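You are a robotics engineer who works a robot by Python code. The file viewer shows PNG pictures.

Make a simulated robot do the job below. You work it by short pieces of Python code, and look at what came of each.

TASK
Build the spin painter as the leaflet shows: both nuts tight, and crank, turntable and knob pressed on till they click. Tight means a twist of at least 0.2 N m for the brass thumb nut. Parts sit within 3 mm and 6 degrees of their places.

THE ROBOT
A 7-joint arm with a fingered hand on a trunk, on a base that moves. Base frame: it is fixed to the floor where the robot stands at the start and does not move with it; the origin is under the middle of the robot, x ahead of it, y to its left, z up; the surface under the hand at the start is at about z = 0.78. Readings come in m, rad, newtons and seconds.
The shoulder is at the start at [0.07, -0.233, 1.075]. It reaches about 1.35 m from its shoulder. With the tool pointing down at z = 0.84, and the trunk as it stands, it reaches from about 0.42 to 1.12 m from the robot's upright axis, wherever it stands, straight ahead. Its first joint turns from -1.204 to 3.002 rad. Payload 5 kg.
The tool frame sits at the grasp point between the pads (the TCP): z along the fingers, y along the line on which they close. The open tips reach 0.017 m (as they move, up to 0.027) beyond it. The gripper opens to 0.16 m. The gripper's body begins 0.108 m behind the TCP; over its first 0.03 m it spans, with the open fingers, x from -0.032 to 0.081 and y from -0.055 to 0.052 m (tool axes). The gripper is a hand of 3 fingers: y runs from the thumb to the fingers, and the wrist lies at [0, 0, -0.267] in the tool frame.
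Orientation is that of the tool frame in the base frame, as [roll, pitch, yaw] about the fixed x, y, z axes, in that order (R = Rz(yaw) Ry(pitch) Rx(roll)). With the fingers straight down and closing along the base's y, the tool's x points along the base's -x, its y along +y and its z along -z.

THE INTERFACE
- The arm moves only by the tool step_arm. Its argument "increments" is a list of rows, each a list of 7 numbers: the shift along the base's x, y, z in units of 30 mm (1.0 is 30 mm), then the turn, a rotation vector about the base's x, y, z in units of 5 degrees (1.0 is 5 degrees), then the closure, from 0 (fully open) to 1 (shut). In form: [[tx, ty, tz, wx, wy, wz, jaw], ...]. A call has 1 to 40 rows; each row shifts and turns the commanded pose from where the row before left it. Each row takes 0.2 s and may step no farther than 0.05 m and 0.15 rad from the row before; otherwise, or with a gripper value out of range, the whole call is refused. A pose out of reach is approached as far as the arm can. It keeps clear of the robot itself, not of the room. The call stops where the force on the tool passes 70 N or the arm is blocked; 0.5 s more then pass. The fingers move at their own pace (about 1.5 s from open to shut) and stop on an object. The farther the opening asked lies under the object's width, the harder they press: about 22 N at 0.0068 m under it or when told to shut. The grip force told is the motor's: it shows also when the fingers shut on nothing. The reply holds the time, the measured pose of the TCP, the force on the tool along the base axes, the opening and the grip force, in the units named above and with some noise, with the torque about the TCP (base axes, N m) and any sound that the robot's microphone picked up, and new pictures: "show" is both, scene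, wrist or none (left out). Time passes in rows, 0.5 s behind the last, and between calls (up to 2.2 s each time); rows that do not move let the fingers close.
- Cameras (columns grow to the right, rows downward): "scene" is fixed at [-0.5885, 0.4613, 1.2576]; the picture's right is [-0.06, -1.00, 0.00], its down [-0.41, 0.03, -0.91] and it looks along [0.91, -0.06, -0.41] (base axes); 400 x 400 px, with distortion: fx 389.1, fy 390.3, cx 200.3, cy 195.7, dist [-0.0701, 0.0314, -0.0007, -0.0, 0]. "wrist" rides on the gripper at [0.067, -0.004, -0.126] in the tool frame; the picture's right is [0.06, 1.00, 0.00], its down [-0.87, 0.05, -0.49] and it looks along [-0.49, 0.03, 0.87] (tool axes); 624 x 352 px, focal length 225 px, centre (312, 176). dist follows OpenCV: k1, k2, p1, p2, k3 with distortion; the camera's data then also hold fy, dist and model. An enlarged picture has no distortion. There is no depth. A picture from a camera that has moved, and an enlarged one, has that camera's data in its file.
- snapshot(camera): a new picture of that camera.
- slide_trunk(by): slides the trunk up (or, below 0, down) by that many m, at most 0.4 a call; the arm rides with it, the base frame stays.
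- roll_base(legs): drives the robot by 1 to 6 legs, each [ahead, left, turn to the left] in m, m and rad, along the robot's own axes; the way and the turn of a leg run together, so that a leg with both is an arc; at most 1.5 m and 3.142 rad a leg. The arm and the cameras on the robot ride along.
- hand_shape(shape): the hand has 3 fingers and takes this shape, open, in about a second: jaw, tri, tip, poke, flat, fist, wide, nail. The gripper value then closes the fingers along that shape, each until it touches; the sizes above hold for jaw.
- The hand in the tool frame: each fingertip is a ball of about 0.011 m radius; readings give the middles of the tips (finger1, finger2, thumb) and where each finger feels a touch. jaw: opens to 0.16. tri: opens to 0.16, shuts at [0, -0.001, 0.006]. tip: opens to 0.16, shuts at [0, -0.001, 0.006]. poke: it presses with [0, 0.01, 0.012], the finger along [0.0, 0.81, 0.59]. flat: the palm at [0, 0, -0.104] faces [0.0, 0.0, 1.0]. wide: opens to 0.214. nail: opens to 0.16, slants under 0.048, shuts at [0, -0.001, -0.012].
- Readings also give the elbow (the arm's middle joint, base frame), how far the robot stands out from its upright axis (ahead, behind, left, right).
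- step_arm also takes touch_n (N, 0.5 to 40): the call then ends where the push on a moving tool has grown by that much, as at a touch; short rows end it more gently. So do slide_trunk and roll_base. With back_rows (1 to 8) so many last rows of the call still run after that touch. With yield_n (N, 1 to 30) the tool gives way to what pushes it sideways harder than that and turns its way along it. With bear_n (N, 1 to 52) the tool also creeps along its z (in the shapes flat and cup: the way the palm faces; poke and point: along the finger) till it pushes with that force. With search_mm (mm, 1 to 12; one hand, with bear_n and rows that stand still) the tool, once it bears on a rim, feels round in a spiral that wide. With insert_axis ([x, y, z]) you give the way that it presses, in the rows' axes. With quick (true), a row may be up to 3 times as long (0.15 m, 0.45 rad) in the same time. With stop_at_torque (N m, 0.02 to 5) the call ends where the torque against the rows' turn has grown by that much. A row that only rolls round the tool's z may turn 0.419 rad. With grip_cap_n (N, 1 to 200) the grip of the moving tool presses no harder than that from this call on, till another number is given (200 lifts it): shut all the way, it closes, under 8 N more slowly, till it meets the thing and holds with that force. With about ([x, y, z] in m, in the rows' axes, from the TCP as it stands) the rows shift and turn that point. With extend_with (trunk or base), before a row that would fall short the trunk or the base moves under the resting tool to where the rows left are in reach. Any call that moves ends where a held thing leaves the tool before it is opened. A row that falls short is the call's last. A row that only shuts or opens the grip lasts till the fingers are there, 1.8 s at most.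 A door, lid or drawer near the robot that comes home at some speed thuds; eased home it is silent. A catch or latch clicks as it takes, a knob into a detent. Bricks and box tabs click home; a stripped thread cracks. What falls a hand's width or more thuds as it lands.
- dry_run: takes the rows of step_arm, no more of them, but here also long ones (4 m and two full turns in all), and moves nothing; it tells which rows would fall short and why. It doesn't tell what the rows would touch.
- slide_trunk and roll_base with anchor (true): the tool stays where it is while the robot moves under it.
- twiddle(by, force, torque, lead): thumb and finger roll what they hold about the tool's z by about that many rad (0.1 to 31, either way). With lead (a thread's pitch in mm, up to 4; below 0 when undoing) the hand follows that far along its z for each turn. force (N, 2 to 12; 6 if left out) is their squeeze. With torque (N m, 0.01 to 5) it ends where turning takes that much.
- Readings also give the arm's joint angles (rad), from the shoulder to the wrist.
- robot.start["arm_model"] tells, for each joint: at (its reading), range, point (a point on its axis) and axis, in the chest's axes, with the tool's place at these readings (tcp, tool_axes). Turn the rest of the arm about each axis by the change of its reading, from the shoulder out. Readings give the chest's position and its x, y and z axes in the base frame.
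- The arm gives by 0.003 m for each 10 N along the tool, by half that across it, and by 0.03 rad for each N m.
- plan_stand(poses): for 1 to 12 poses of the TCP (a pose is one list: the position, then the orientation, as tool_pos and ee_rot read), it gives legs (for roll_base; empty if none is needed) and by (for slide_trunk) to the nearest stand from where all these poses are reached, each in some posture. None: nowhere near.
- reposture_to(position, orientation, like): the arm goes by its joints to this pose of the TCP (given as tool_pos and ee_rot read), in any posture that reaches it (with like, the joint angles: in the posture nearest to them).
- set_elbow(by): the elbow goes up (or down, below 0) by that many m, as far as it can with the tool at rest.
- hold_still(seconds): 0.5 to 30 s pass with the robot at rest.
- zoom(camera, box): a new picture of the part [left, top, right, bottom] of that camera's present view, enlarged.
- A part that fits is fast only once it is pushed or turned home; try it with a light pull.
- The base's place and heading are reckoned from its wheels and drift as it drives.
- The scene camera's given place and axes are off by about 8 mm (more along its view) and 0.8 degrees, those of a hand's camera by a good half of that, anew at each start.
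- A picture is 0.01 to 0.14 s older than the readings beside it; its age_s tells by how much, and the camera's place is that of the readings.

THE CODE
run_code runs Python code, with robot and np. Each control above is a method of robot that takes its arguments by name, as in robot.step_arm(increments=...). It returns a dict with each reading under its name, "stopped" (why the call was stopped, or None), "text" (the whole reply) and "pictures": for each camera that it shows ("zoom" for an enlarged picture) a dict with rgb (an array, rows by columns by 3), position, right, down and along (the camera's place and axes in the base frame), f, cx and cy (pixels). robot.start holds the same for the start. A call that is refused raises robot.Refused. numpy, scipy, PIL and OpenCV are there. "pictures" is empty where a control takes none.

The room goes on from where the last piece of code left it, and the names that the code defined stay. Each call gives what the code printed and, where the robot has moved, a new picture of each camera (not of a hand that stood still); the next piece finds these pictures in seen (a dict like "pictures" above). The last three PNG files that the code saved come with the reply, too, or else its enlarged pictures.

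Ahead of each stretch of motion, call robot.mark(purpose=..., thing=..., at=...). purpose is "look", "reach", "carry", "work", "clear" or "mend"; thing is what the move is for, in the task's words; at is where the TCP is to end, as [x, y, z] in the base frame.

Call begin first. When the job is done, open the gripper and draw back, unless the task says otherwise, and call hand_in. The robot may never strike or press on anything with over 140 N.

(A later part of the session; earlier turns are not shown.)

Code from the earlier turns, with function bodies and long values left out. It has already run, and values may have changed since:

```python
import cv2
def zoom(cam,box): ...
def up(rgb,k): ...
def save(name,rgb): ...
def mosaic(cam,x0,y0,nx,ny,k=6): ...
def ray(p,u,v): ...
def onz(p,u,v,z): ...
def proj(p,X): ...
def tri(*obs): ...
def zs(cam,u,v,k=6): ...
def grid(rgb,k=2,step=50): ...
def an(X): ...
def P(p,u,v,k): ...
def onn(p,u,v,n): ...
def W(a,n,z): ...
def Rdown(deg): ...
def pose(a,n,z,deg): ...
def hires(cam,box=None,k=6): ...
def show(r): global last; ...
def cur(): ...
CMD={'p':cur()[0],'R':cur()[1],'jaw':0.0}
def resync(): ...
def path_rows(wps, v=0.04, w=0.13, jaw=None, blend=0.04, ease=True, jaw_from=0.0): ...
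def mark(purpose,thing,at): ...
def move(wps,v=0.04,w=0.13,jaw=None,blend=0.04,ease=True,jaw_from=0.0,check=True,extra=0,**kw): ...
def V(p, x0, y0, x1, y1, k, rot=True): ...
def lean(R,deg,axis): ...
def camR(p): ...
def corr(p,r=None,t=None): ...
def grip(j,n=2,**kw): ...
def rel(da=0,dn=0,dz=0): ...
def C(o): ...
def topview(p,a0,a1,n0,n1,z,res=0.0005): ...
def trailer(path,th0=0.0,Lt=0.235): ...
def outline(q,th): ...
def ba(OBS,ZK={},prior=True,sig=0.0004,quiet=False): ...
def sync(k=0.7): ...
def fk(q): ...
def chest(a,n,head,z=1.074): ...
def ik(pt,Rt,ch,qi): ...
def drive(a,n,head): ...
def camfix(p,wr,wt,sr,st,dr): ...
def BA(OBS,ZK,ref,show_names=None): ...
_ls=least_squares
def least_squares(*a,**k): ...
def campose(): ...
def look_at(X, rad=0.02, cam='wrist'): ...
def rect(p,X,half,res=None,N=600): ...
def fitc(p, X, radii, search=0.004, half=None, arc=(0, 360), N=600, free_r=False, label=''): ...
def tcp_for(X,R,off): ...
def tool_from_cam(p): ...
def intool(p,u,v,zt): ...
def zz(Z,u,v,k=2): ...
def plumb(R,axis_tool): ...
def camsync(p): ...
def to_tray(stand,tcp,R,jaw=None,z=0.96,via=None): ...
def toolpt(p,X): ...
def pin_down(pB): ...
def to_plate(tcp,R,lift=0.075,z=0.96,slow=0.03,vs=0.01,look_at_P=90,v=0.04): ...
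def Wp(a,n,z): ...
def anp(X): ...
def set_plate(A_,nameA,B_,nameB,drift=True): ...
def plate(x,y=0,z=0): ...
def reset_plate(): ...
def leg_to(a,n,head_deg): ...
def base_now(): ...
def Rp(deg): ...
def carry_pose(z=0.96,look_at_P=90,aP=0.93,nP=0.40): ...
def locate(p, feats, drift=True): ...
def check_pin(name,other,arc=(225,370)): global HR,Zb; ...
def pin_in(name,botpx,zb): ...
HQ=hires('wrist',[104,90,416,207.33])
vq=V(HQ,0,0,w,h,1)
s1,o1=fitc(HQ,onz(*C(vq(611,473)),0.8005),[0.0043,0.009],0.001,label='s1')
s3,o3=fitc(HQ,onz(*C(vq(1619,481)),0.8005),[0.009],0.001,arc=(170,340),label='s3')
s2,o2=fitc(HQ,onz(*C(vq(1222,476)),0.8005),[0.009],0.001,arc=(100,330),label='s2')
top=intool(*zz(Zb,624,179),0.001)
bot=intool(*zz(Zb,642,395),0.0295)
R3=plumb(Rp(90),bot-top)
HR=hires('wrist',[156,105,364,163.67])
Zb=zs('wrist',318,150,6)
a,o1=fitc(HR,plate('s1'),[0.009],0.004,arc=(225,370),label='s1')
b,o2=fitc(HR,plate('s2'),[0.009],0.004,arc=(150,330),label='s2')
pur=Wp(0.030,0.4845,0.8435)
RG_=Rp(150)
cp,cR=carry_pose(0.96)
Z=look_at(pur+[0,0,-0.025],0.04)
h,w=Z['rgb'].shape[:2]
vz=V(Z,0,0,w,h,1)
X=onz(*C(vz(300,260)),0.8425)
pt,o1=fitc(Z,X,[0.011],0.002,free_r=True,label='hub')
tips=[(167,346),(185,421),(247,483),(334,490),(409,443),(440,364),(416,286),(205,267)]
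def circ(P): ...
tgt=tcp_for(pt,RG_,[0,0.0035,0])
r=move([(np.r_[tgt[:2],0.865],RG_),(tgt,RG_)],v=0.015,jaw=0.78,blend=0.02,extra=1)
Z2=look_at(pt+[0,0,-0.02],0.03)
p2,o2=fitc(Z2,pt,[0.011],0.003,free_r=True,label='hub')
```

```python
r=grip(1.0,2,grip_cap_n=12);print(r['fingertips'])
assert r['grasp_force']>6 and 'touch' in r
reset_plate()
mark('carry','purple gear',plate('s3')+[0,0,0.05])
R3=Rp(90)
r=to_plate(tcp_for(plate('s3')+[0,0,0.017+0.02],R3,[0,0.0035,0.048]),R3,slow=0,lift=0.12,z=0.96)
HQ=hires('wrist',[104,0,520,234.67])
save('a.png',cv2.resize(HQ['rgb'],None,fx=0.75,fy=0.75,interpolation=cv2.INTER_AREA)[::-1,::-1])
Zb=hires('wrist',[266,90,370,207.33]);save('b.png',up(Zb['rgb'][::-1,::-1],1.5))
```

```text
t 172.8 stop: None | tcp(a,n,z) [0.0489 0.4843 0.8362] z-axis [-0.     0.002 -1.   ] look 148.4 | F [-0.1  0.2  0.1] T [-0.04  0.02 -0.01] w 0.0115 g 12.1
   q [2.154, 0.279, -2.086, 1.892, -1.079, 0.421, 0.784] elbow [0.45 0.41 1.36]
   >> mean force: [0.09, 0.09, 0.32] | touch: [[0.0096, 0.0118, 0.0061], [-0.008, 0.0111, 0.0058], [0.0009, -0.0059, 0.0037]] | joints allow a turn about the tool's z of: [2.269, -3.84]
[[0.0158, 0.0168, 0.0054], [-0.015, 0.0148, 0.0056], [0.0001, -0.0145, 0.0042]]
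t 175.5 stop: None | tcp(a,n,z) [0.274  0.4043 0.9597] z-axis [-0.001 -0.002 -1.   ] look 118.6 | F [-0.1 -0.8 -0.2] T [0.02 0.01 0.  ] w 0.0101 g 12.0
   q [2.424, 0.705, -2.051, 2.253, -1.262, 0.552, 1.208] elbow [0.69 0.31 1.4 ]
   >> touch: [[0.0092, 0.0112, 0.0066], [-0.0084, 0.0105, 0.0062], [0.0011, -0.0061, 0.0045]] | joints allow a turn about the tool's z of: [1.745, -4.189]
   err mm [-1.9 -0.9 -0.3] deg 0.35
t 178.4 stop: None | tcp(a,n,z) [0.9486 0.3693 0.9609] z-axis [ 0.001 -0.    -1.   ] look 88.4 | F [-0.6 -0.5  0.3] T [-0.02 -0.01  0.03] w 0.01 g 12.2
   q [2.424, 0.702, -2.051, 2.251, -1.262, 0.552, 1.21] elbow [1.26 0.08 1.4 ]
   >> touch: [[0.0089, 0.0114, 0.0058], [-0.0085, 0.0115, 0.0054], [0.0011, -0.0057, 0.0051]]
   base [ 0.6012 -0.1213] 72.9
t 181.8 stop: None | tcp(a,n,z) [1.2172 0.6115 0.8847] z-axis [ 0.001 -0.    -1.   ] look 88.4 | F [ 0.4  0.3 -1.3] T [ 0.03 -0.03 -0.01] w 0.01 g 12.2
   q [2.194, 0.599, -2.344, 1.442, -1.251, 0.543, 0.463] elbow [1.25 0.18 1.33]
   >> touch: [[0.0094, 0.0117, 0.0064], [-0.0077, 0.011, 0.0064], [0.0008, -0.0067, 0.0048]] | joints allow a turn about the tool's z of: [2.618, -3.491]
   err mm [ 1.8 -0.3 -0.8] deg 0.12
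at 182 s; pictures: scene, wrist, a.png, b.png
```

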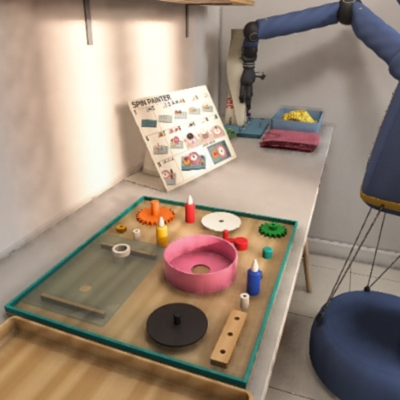

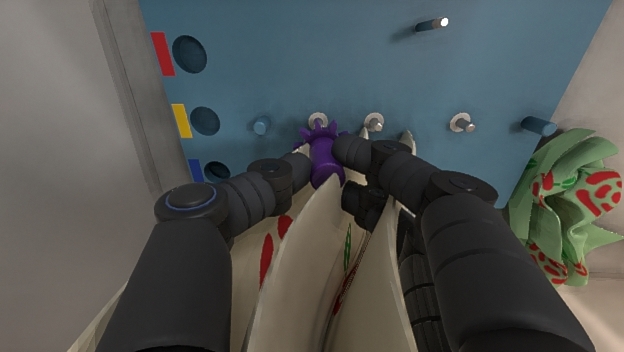

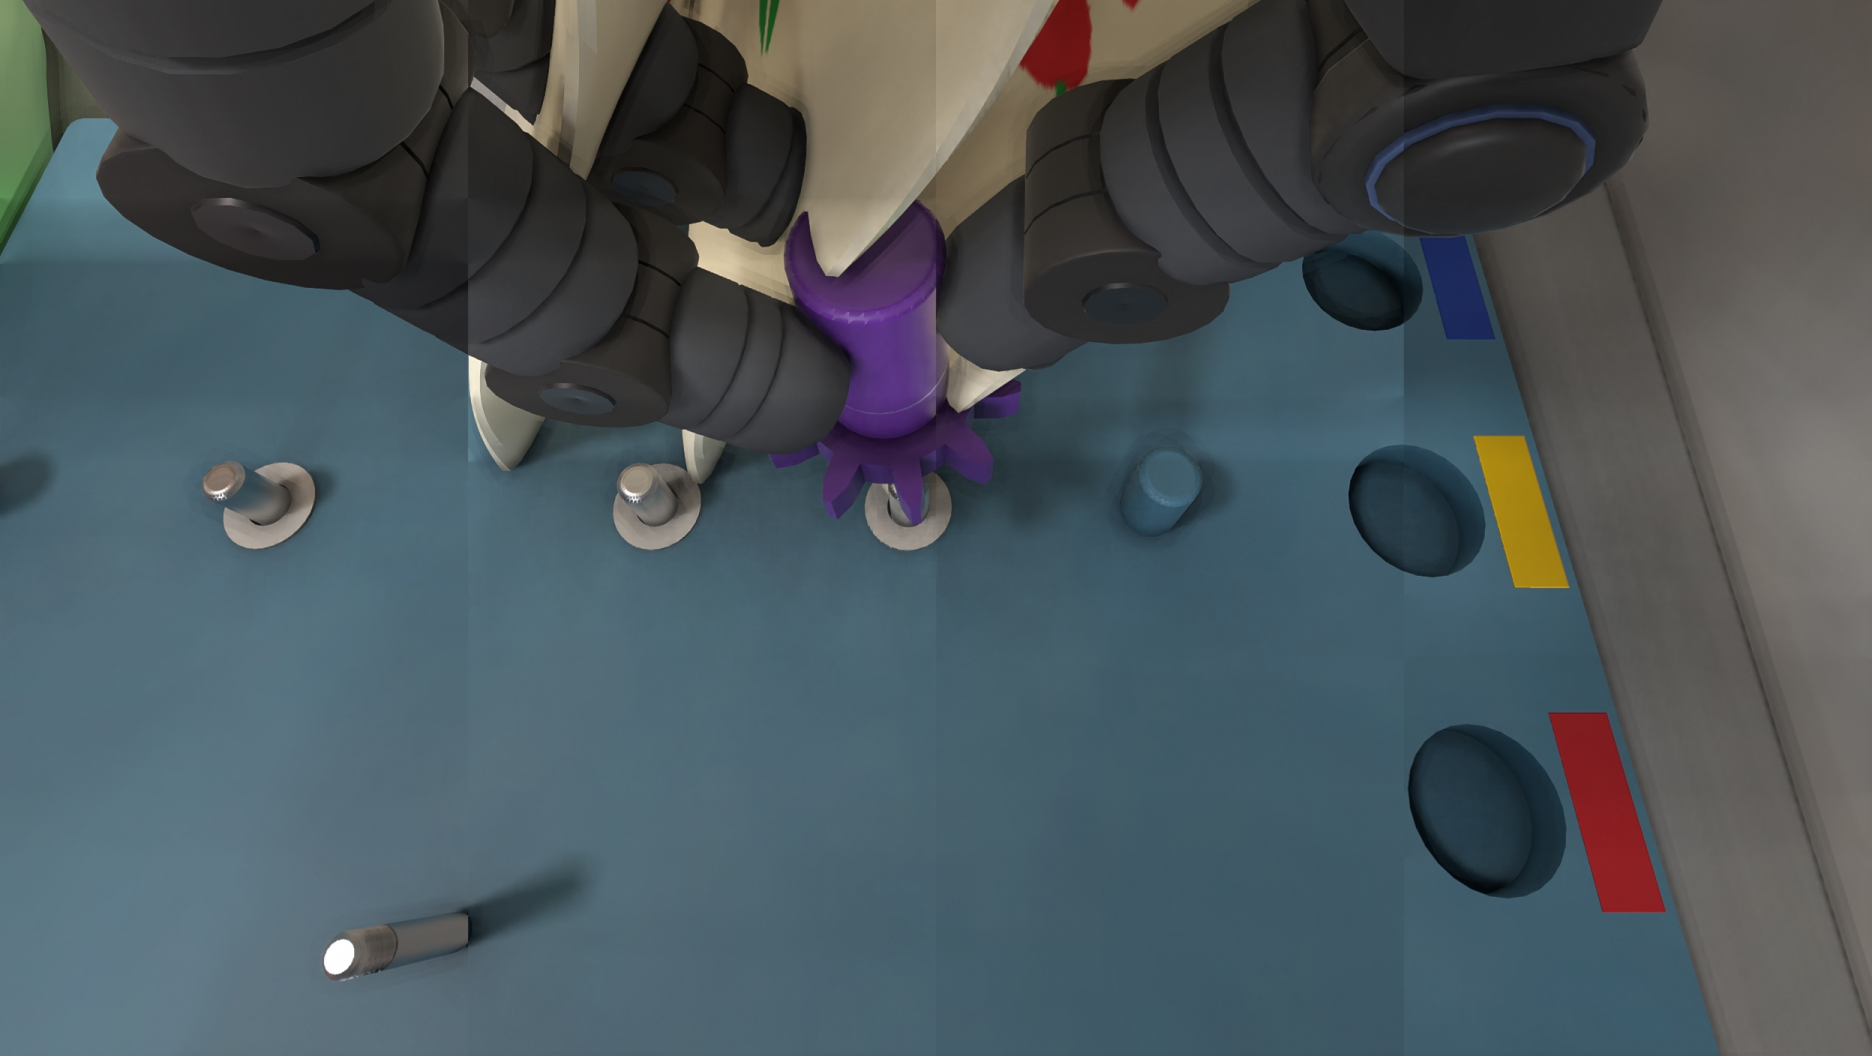

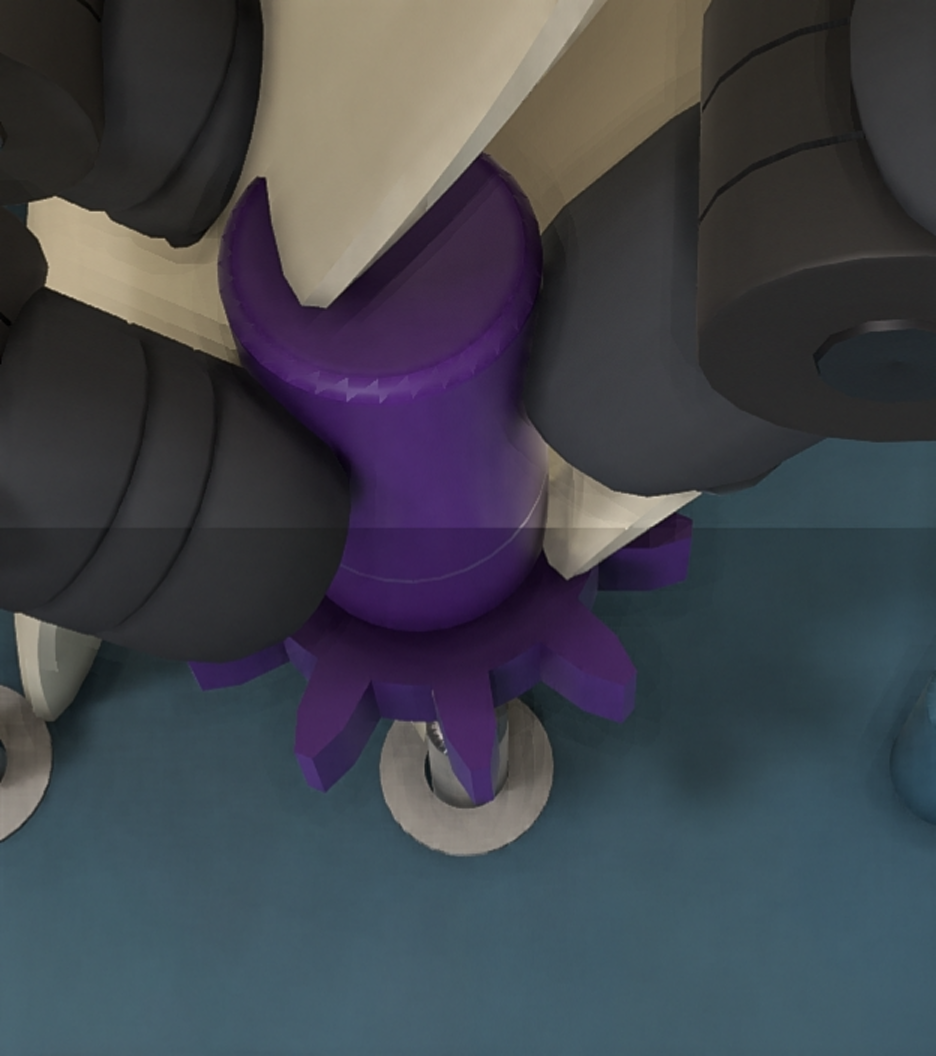

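```python
def ray_tool(p,u,v):
    q=corr(p); t,R=tool_from_cam(p); o,d=ray(q,u,v); return R.inv().apply(o-t),R.inv().apply(d)
def fit_axis(groups,top0,tilt=True,prior_z=0.002,free_s=(),free_r=(),axis0=None):
    # groups: list of (radius, depth below top, [obs]); result in the tool frame
    rays=[[ray_tool(*o) for o in g[2]] for g in groups]; a0=np.array([0,0,1.]) if axis0 is None else np.array(axis0)
    def un(x):
        ax=a0+np.array([x[3],x[4],0]);ax/=np.linalg.norm(ax);S=[g[1] for g in groups];Rr=[g[0] for g in groups]
        for i,k in enumerate(free_s): S[k]=x[5+i]
        for i,k in enumerate(free_r): Rr[k]=x[5+len(free_s)+i]
        return x[:3],ax,S,Rr
    def res(x):
        t,ax,S,Rr=un(x);out=[]
        for s,rr,rs in zip(S,Rr,rays):
            c=t+s*ax
            for o,d in rs: out.append((np.linalg.norm(o+d*((c-o)@ax)/(d@ax)-c)-rr)/0.0001)
        return np.r_[out,(x[2]-top0[2])/prior_z,x[3:5]/(0.2 if tilt else 1e-4)]
    s=_ls(res,np.r_[top0,0,0,[groups[k][1] for k in free_s],[groups[k][0] for k in free_r]],x_scale=0.001)
    t,ax,S,Rr=un(s.x);sd=np.sqrt(np.diag(np.linalg.inv(s.jac.T@s.jac)))
    print('  top mm',(t*1000).round(1),'+-',(sd[:3]*1000).round(1),'tilt deg',np.degrees(ax[:2]).round(1),'+-',np.degrees(sd[3:5]).round(1),'rms',np.sqrt(np.mean(s.fun**2)).round(2),'s',np.round(np.array(S)*1000,1),'r',np.round(np.array(Rr)*1000,1))
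    return t,ax,S,Rr
def vv(p,k=1):
    h,w=p['rgb'].shape[:2]; f=V(p,0,0,w,h,k); return lambda L:[f(*q) for q in L]
m=vv(Z2);Rz=tool_from_cam(Z2)[1]
t,ax,S,Rr=fit_axis([(0.011,0.001,m([(209,255),(423,255),(316,349)])),(0.011,0.032,m([(244,425),(327,465),(410,420)])),(0.011,0.042,m([(327,496),(258,462),(396,458)])),
  (0.023,0.042,m([(477,335),(505,432),(466,534),(367,589),(252,579),(168,505),(200,312)])),(0.023,0.052,m([(367,611),(258,603),(461,556),(180,533)]))],[0,0.003,-0.005],tilt=False,prior_z=0.01,free_s=(1,2,3,4),free_r=(3,),axis0=Rz.inv().apply([0,0,-1]))
m=vv(Zb,1.5)
G=[(0.011,0.001,m([(219,262),(543,250),(378,402),(245,345),(515,345)])),(0.011,S[1],m([(345,568),(412,582),(500,556),(545,480)])),(0.011,S[2],m([(420,631),(335,600),(510,598)])),
  (Rr[3],S[3],m([(691,527),(634,677),(481,768),(305,757)])),(0.023,S[4],m([(624,721),(484,802),(320,790),(688,581)]))]
tp,axp,_,_=fit_axis(G,t,prior_z=0.001)
m=vv(HQ,0.75)
def plate_fit(p,guess,drift=True,search=0.0015):
    F={};os=[]
    SP={'s1':([0.009],(200,420)),'s2':([0.009],(170,400)),'s3':([0.009],(170,370)),'red':([0.0138],(0,360)),'yel':([0.0138],(0,360)),'blue':([0.0138],(170,370)),'stF':([0.002],(0,360)),'stB':([0.002],(0,360))}
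    for n,g in guess.items():
        X=plate(n) if g is None else onz(*C(g),plate(n)[2])
        F[n],o=fitc(p,X,SP[n][0],search,arc=SP[n][1],label=n,N=300);os.append(o)
    locate(p,F,drift);return np.hstack(os),F
g=m([(268,505),(657,506),(908,508),(1487,811),(1417,510),(339,956)])
o,F=plate_fit(HQ,dict(zip(['s1','s2','s3','red','yel','stF'],g)));save('a.png',o)
```

```text
top mm [-0.2  3.2 -5.2] +- [0.2 0.1 0.5] tilt deg [0.  0.1] +- [0. 0.] rms 1.61 s [ 1.  32.6 41.9 43.2 53.6] r [11.  11.  11.  23.1 23. ]
  top mm [ 0.2  6.4 -5.3] +- [0.2 0.1 0.4] tilt deg [ 0.5 -1.9] +- [0.1 0.1] rms 1.67 s [ 1.  32.6 41.9 43.2 53.6] r [11.  11.  11.  23.1 23. ]
  fit s1 [1.0874 0.5997 0.8005] off mm [0.1 0.2] score 0.93 r x1.000
  fit s2 [1.1668 0.6022 0.8005] off mm [-0.1  0.2] score 0.89 r x1.000
  fit s3 [1.2184 0.6038 0.8005] off mm [-0.1  0.5] score 0.94 r x1.000
  fit red [1.3249 0.5524 0.8   ] off mm [-0.1  0.6] score 0.90 r x1.000
  fit yel [1.3234 0.6069 0.8   ] off mm [-0.1  0.4] score 0.87 r x1.000
  fit stF [1.144  0.5277 0.8375] off mm [-0. -0.] score 0.99 r x1.000
  plate s1 [1.0865 0.6    0.7994] angle 1.75 res mm [0.16 0.06 0.06 0.14 0.1  0.22]
at 182 s; pictures: a.png
```

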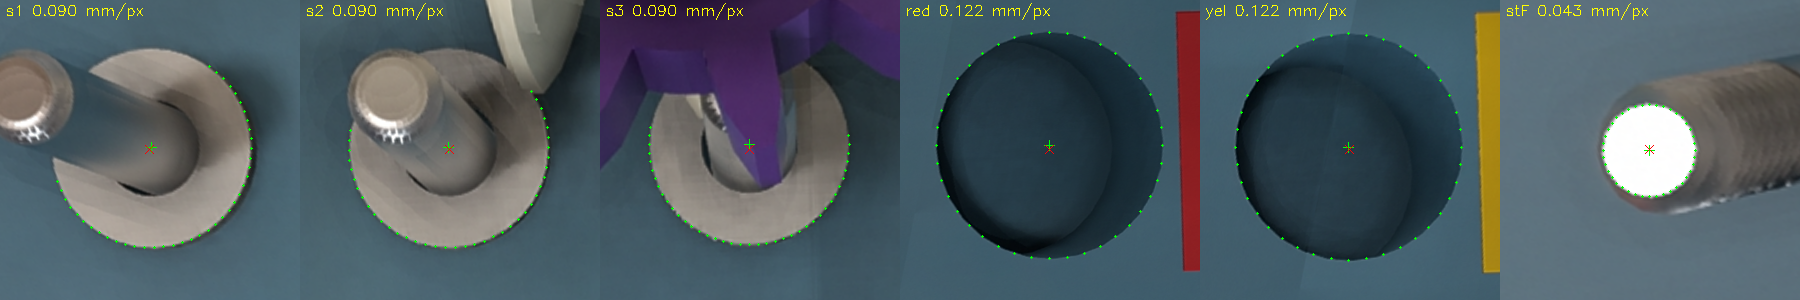

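```python
HOLD={}
def hover(pic,pt,ax,target,R0,v=0.012):
    CMD['p'],CMD['R']=tool_from_cam(pic); R=plumb(R0,ax); HOLD.update(pt=np.array(pt),ax=np.array(ax),R=R)
    return move([(tcp_for(target,R,pt),R)],v=v,extra=1)
def recheck(names,box=[0,0,624,176],search=0.003):
    global HR
    HR=hires('wrist',box); o,F=plate_fit(HR,{n:None for n in names},False,search); save('a.png',o); return HR
def offset(target):
    tc,Rc=tool_from_cam(HR); CMD['p'],CMD['R']=tc,Rc
    e=target-(tc+Rc.apply(HOLD['pt'])); print('off mm',(an(e)*1000).round(1),'lean deg',np.degrees(an(Rc.apply(HOLD['ax']))[:2]).round(1)); return e
r=hover(HQ,tp+0.053*axp,axp,plate('s3',0,0.020),Rp(90))
recheck(['s1','s2','red','yel','stF'],[104,0,520,176]);e=offset(plate('s3'))
Zb=hires('wrist',[266,90,370,207.33]);save('b.png',up(Zb['rgb'][::-1,::-1],1.5))
```

```text
t 182.8 stop: None | tcp(a,n,z) [1.223  0.6019 0.8692] z-axis [-0.035  0.01  -0.999] look 88.0 | F [ 0.6  0.5 -0.3] T [ 0.01 -0.02 -0.02] w 0.0101 g 11.6
   q [2.18, 0.641, -2.332, 1.468, -1.23, 0.532, 0.475] elbow [1.26 0.17 1.32]
   >> touch: [[0.0083, 0.0119, 0.0063], [-0.008, 0.0108, 0.0059], [0.0014, -0.0068, 0.006]] | joints allow a turn about the tool's z of: [2.618, -3.491]
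   err mm [-1.6 -2.2  2.3] deg 0.26
  fit s1 [1.0851 0.5995 0.7994] off mm [-1.3 -0.6] score 0.96 r x1.000
  fit s2 [1.1655 0.602  0.7994] off mm [-0.9 -0.5] score 0.88 r x1.000
  fit red [1.3258 0.5518 0.7989] off mm [ 0.2 -0.5] score 0.89 r x1.000
  fit yel [1.3241 0.6069 0.7989] off mm [ 0.3 -0.4] score 0.80 r x1.000
  fit stF [1.1422 0.5267 0.8364] off mm [-1.5 -1. ] score 0.99 r x1.000
  plate s1 [1.086  0.599  0.8008] angle 1.79 res mm [0.16 0.06 0.18 0.11 0.24]
off mm [  0.3   0.6 -20. ] lean deg [-0.1 -0.1]
at 183 s; pictures: scene, wrist, a.png, b.png
```

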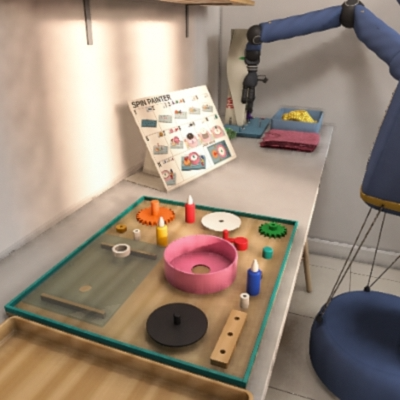

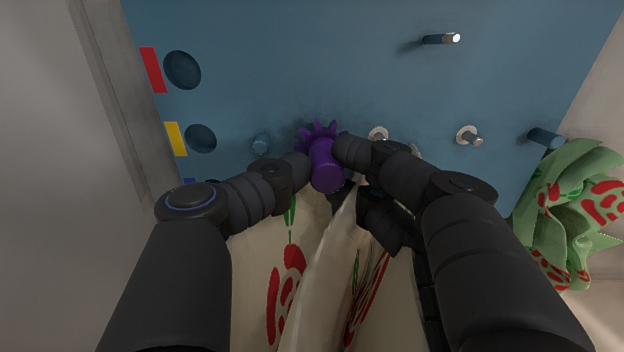

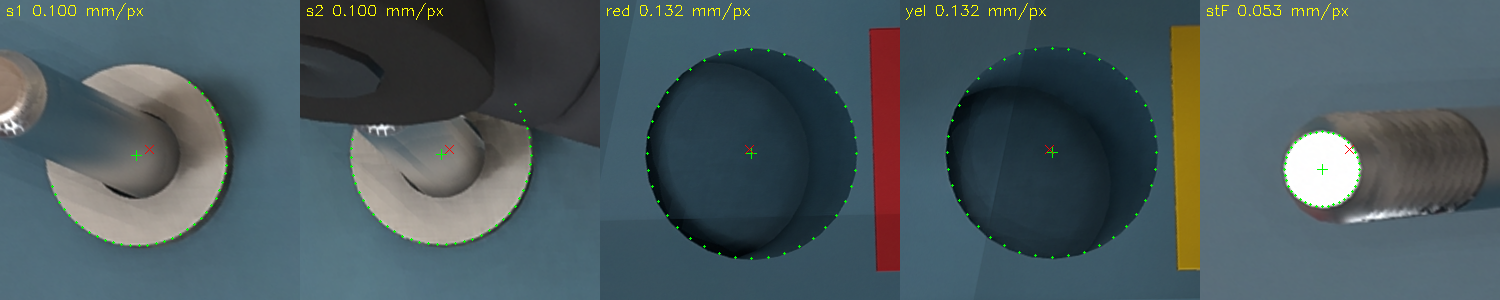

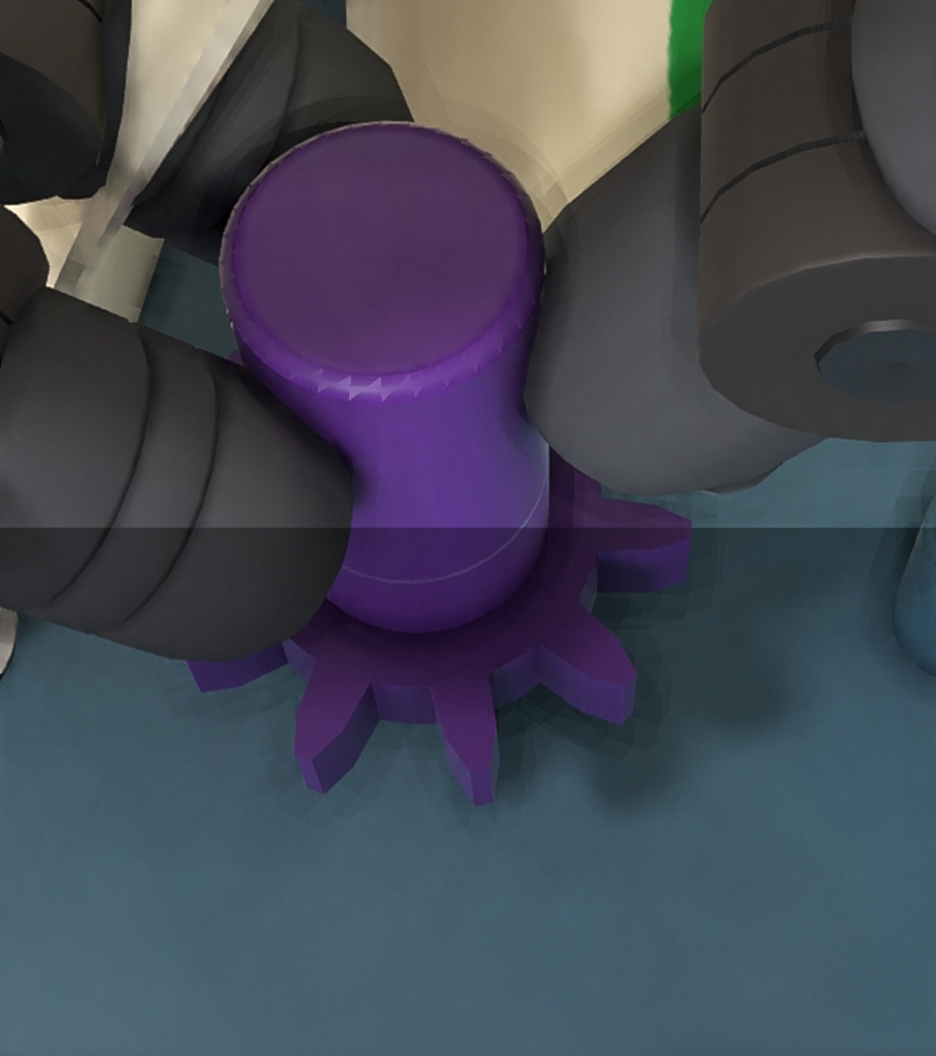

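```python
def descend(e,extra=0.002,touch=3.0,v=0.003,thing='part'):
    p=CMD['p'].copy(); mark('work',thing,p+e)
    r=move([(p+np.r_[e[:2],-0.001],None),(p+e-[0,0,extra],None)],v=v,blend=0,ease=False,touch_n=touch)
    print('   went down mm',round((p[2]-cur()[0][2])*1000,1),'of',round(-e[2]*1000,1)); return r
r=descend(e,thing='purple gear')
Zb=hires('wrist',[266,90,370,207.33]);save('b.png',up(Zb['rgb'][::-1,::-1],1.5))
save('a.png',up(zs('scene',243,120,6)['rgb'],2))
```

```text
t 185.7 stop: stopped in row 8: the force on the tool changed by as much as was asked; the commanded pose now lies on the row's line, as far along as the tool got | tcp(a,n,z) [1.2231 0.602  0.8484] z-axis [-0.035  0.01  -0.999] look 88.0 | F [0.2 0.2 0. ] T [ 0.01  0.04 -0.02] w 0.0102 g 12.5
   q [2.154, 0.648, -2.327, 1.471, -1.215, 0.51, 0.482] elbow [1.27 0.17 1.31]
   >> touch: [[0.0094, 0.0119, 0.0059], [-0.008, 0.0111, 0.0061], [0.0005, -0.0066, 0.0044]] | joints allow a turn about the tool's z of: [2.618, -3.491] | stopped in row 8: the force on the tool changed by as much as was asked; the commanded pose now lies on the row's line, as far along as the tool got
   err mm [-1.2 -1.2  2.1] deg 0.24
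   went down mm 19.9 of 20.0
at 186 s; pictures: scene, wrist, b.png, a.png
```

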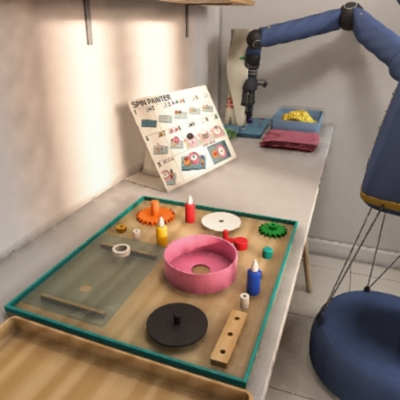

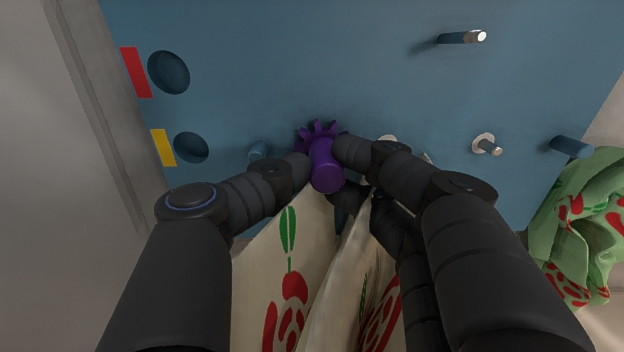

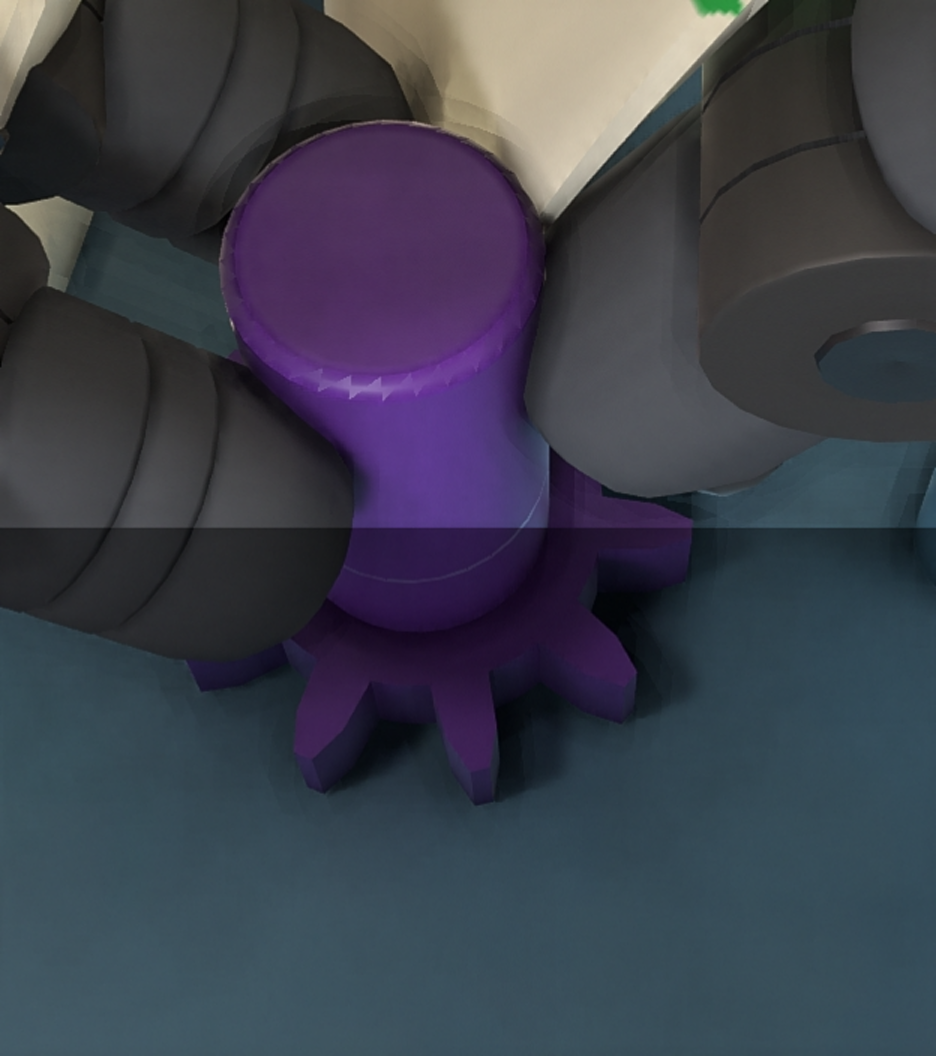

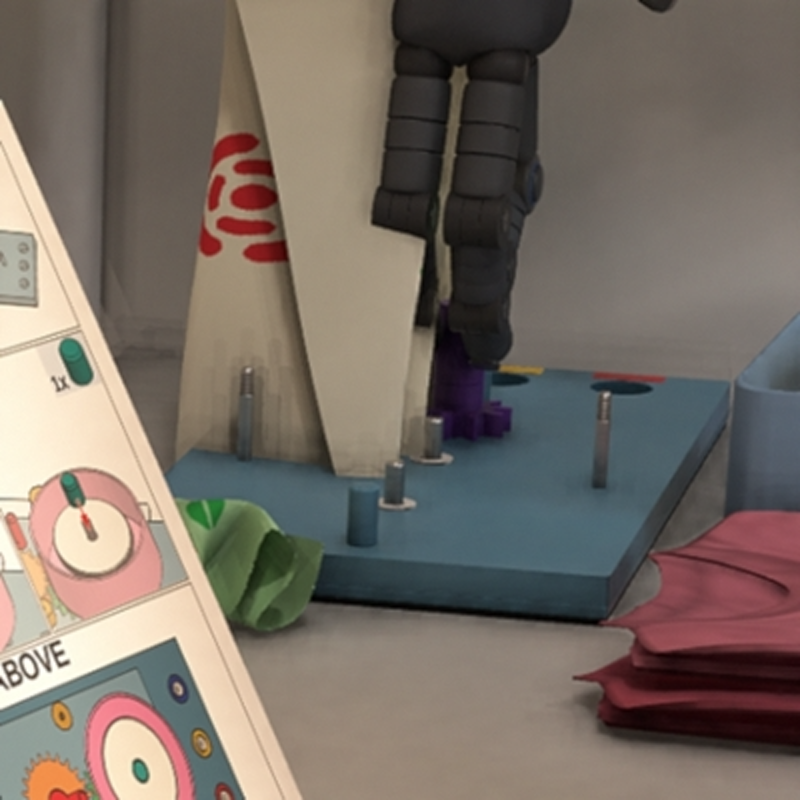

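```python
mark('clear','purple gear',CMD['p']+[0,0,0.05])
r=grip(0.78,1)
grn=Wp(0.118,0.306,0.81);RG_=Rp(125)
mark('reach','green gear',grn)
sync();cp,cR=carry_pose(0.96)
r=move([(rel(0,0,0.08),None),(cp,cR)],blend=0.08)
save('c.png',up(zs('scene',243,120,6)['rgb'],2))
r=drive(0.32,-0.22,108)
r=move([(grn+[0,0,0.05],RG_)],extra=1)
Z=look_at(grn+[0,0,-0.01],0.045);save('b.png',Z['rgb'][::-1,::-1])
```

```text
t 187.4 stop: None | tcp(a,n,z) [1.223  0.6037 0.8468] z-axis [-0.035  0.01  -0.999] look 88.0 | F [ 0.6 -0.3 -0.3] T [-0.01  0.02 -0.02] w 0.0359 g 0.0
   q [2.154, 0.648, -2.325, 1.471, -1.215, 0.51, 0.482] elbow [1.27 0.17 1.31]
   >> mean force: [-0.12, -0.26, 0.11] | joints allow a turn about the tool's z of: [2.618, -3.491]
t 190.6 stop: None | tcp(a,n,z) [0.9499 0.3665 0.9612] z-axis [ 0.003  0.004 -1.   ] look 88.2 | F [ 0.8 -0.2 -0.6] T [ 0.01 -0.    0.02] w 0.0361 g 0.1
   q [2.464, 0.693, -2.098, 2.262, -1.22, 0.559, 1.218] elbow [1.25 0.06 1.41]
   >> joints allow a turn about the tool's z of: [1.745, -4.189]
   err mm [1.2 0.1 1.2] deg 0.43
t 193.0 stop: None | tcp(a,n,z) [0.3441 0.3707 0.9607] z-axis [ 0.     0.003 -1.   ] look 121.6 | F [-0.3 -0.3  0.7] T [ 0.02 -0.    0.01] w 0.0361 g 0.2
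   q [2.464, 0.693, -2.098, 2.26, -1.22, 0.559, 1.218] elbow [0.76 0.29 1.41]
   base [ 0.3239 -0.2219] 106.0
t 195.0 stop: None | tcp(a,n,z) [0.135  0.3082 0.8599] z-axis [ 0.003 -0.004 -1.   ] look 122.5 | F [-0.3 -0.3  0.2] T [0.03 0.03 0.  ] w 0.0361 g 0.0
   q [2.218, 0.298, -1.974, 2.171, -1.065, 0.403, 1.566] elbow [0.53 0.37 1.39]
   >> joints allow a turn about the tool's z of: [1.396, -4.712]
   err mm [ 0.3  1.6 -0.1] deg 0.49
at 195 s; pictures: scene, wrist, c.png, b.png
```

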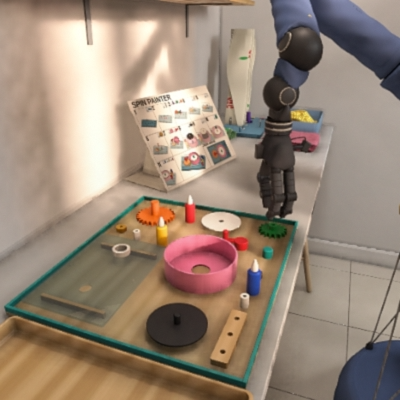

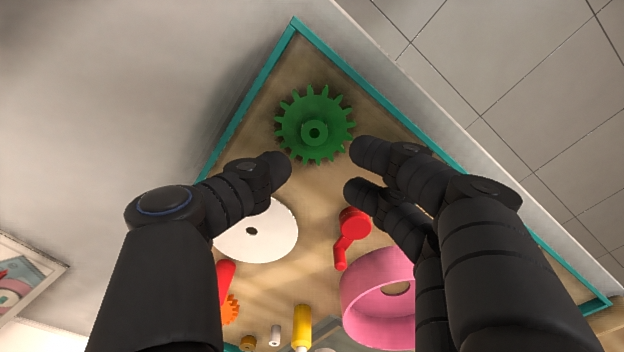

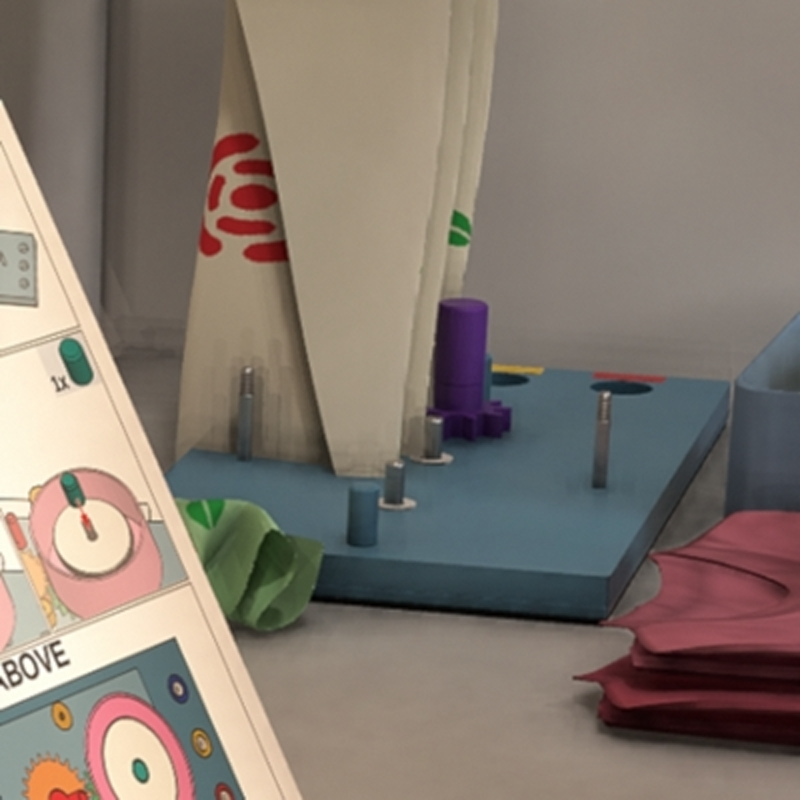

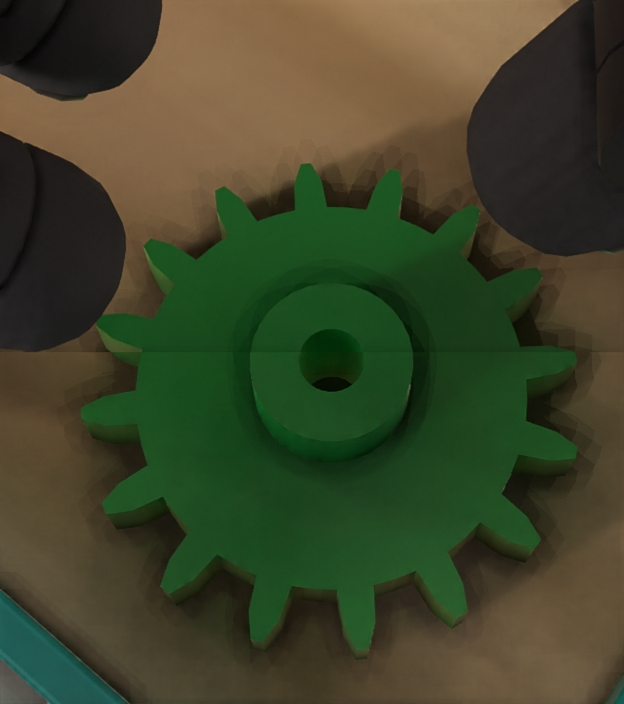

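```python
m=vv(Z);tz,Rz=tool_from_cam(Z)
GT=[(306,164),(395,170),(474,208),(541,272),(577,358),(575,453),(535,543),(461,613),(359,646),(257,634),(164,587),(104,505),(82,412),(98,322),(148,241),(220,189)]
Gg=[(0.011,0,m([(250,362),(331,283),(413,362),(331,441)])),(0.0043,0,m([(299,361),(331,329),(363,361),(331,391)])),(0.011,0.010,m([(331,461)])),(0.035,0.010,m(GT)),(0.035,0.02,m([(362,658),(260,650),(455,628)]))]
t,ax,S,Rr=fit_axis(Gg,toolpt(Z,grn),tilt=False,prior_z=0.01,free_s=(2,3,4),free_r=(1,3),axis0=Rz.inv().apply([0,0,-1]))
gtop=tz+Rz.apply(t);print(an(gtop));save('a.png',np.zeros((8,8,3),np.uint8))
```

```text
top mm [ 9.4 -2.2 51.1] +- [0.3 0.  0.7] tilt deg [-0.2 -0.1] +- [0. 0.] rms 1.2 s [ 0.   0.   9.9 10.2 21.4] r [11.   4.3 11.  34.8 35. ]
[0.1433 0.3016 0.8086]
at 195 s; pictures: a.png
```

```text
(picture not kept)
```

```python
CMD['p'],CMD['R']=tz,Rz
tgt=tcp_for(gtop,RG_,[0,0.005,0]);tgt[2]=0.824
r=move([(tgt,RG_)],v=0.012,jaw=0.81)
r=move([(rel(0,0,-0.010),None)],v=0.002,ease=False,touch_n=2.0,check=False)
Z2=look_at(gtop,0.03);p2,o2=fitc(Z2,gtop,[0.0043,0.011],0.003,free_r=True,label='hub');print(toolpt(Z2,p2))
save('b.png',Z2['rgb'][::-1,::-1]);print(r['fingertips'])
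```

```text
t 196.9 stop: None | tcp(a,n,z) [0.1454 0.3026 0.8235] z-axis [-0.002  0.002 -1.   ] look 123.0 | F [ 0.3  0.6 -0.3] T [ 0.01  0.02 -0.01] w 0.0297 g 0.2
   q [2.182, 0.298, -2.005, 2.206, -1.04, 0.326, 1.574] elbow [0.53 0.39 1.37]
   >> joints allow a turn about the tool's z of: [1.396, -4.538]
   err mm [-2.1 -1.6 -0.5] deg 0.21
t 198.5 stop: stopped in row 5: the force on the tool changed by as much as was asked; the commanded pose now lies on the row's line, as far along as the tool got | tcp(a,n,z) [0.146  0.3036 0.8181] z-axis [-0.003  0.002 -1.   ] look 123.0 | F [ 0.1 -0.   1.4] T [ 0.   -0.01  0.  ] w 0.0298 g 0.0
   q [2.169, 0.297, -2.009, 2.206, -1.04, 0.314, 1.576] elbow [0.52 0.39 1.37]
   >> touch: [[0.0135, 0.0237, 0.0193], -, -] | joints allow a turn about the tool's z of: [1.396, -4.538] | stopped in row 5: the force on the tool changed by as much as was asked; the commanded pose now lies on the row's line, as far along as the tool got
   err mm [-1.5 -0.7  4.1] deg 0.23
  fit hub [0.143  0.3017 0.8086] off mm [-0.3  0.2] score 0.86 r x1.007
[-0.0003  0.0031  0.0091]
[[0.0155, 0.0264, 0.007], [-0.0155, 0.0263, 0.0062], [-0.0002, -0.0274, 0.0053]]
at 199 s; pictures: scene, wrist, b.png
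```

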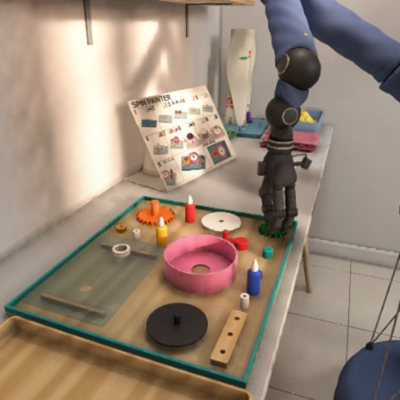

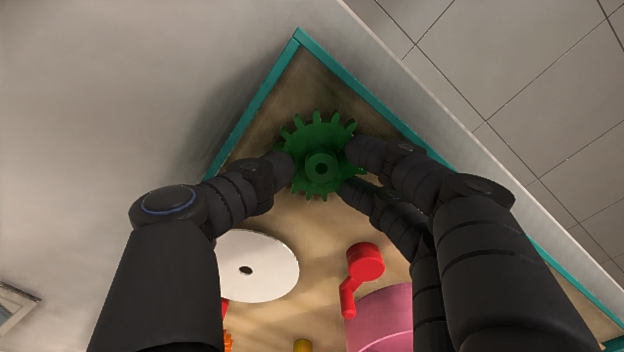

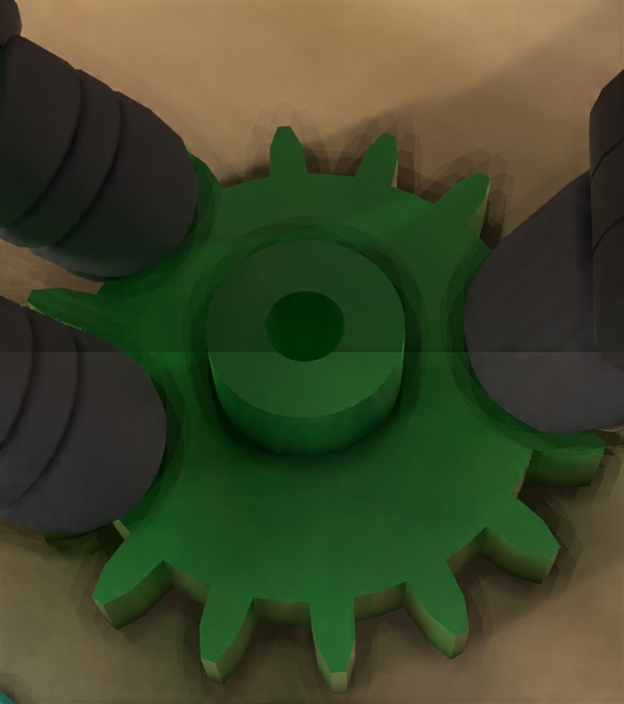

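```python
d=RG_.apply([0,-0.002,0])/0.03
r=show(robot.step_arm(increments=[[float(d[0]),float(d[1]),0,0,0,0,1.0]]+[[0,0,0,0,0,0,1.0]]*5,grip_cap_n=8,bear_n=2));CMD['jaw']=1.0;resync();print(r['fingertips'])
Za=look_at(gtop,0.03)
mark('carry','green gear',plate('s2')+[0,0,0.03])
r=move([(rel(0,0,0.014),None)],v=0.005,ease=False,extra=2,check=False);print(r['fingertips'])
Z2=look_at(gtop+[0,0,0.012],0.03)
save('b.png',np.hstack([Za['rgb'][::-1,::-1],Z2['rgb'][::-1,::-1]]) if Za['rgb'].shape==Z2['rgb'].shape else Z2['rgb'][::-1,::-1])
save('a.png',up(zs('scene',272,222,6)['rgb'],2))
```

```text
t 200.2 stop: None | tcp(a,n,z) [0.1472 0.3035 0.8176] z-axis [-0.002  0.002 -1.   ] look 123.0 | F [-0.5 -0.7  2.7] T [-0.   -0.04  0.02] w 0.0079 g 7.7
   q [2.169, 0.298, -2.009, 2.206, -1.042, 0.312, 1.573] elbow [0.53 0.39 1.37]
   >> mean force: [-0.17, 0.08, 1.37] | touch: [[0.0091, 0.008, 0.009], [-0.0085, 0.0068, 0.0078], [0.0002, -0.0092, 0.0092]] | joints allow a turn about the tool's z of: [1.396, -4.538]
[[0.0153, 0.0132, 0.0067], [-0.0145, 0.0132, 0.0061], [0.0001, -0.017, 0.005]]
t 201.6 stop: stopped in row 5: the held thing left the tool; the commanded pose is now the measured one | tcp(a,n,z) [0.1466 0.3035 0.8292] z-axis [-0.003  0.002 -1.   ] look 123.0 | F [-0.4  1.3 -0.5] T [0.   0.02 0.01] w 0.0 g 8.2
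   q [2.185, 0.305, -1.995, 2.206, -1.051, 0.337, 1.573] elbow [0.53 0.38 1.38]
   >> mean force: [0.86, -0.17, -0.13] | joints allow a turn about the tool's z of: [1.396, -4.538] | stopped in row 5: the held thing left the tool; the commanded pose is now the measured one
   err mm [-0.6  0.1 -2.4] deg 0.07
[[0.015, 0.0071, 0.0059], [-0.0155, 0.0067, 0.0063], [0.0, -0.0094, 0.0051]]
at 202 s; pictures: scene, wrist, b.png, a.png
```

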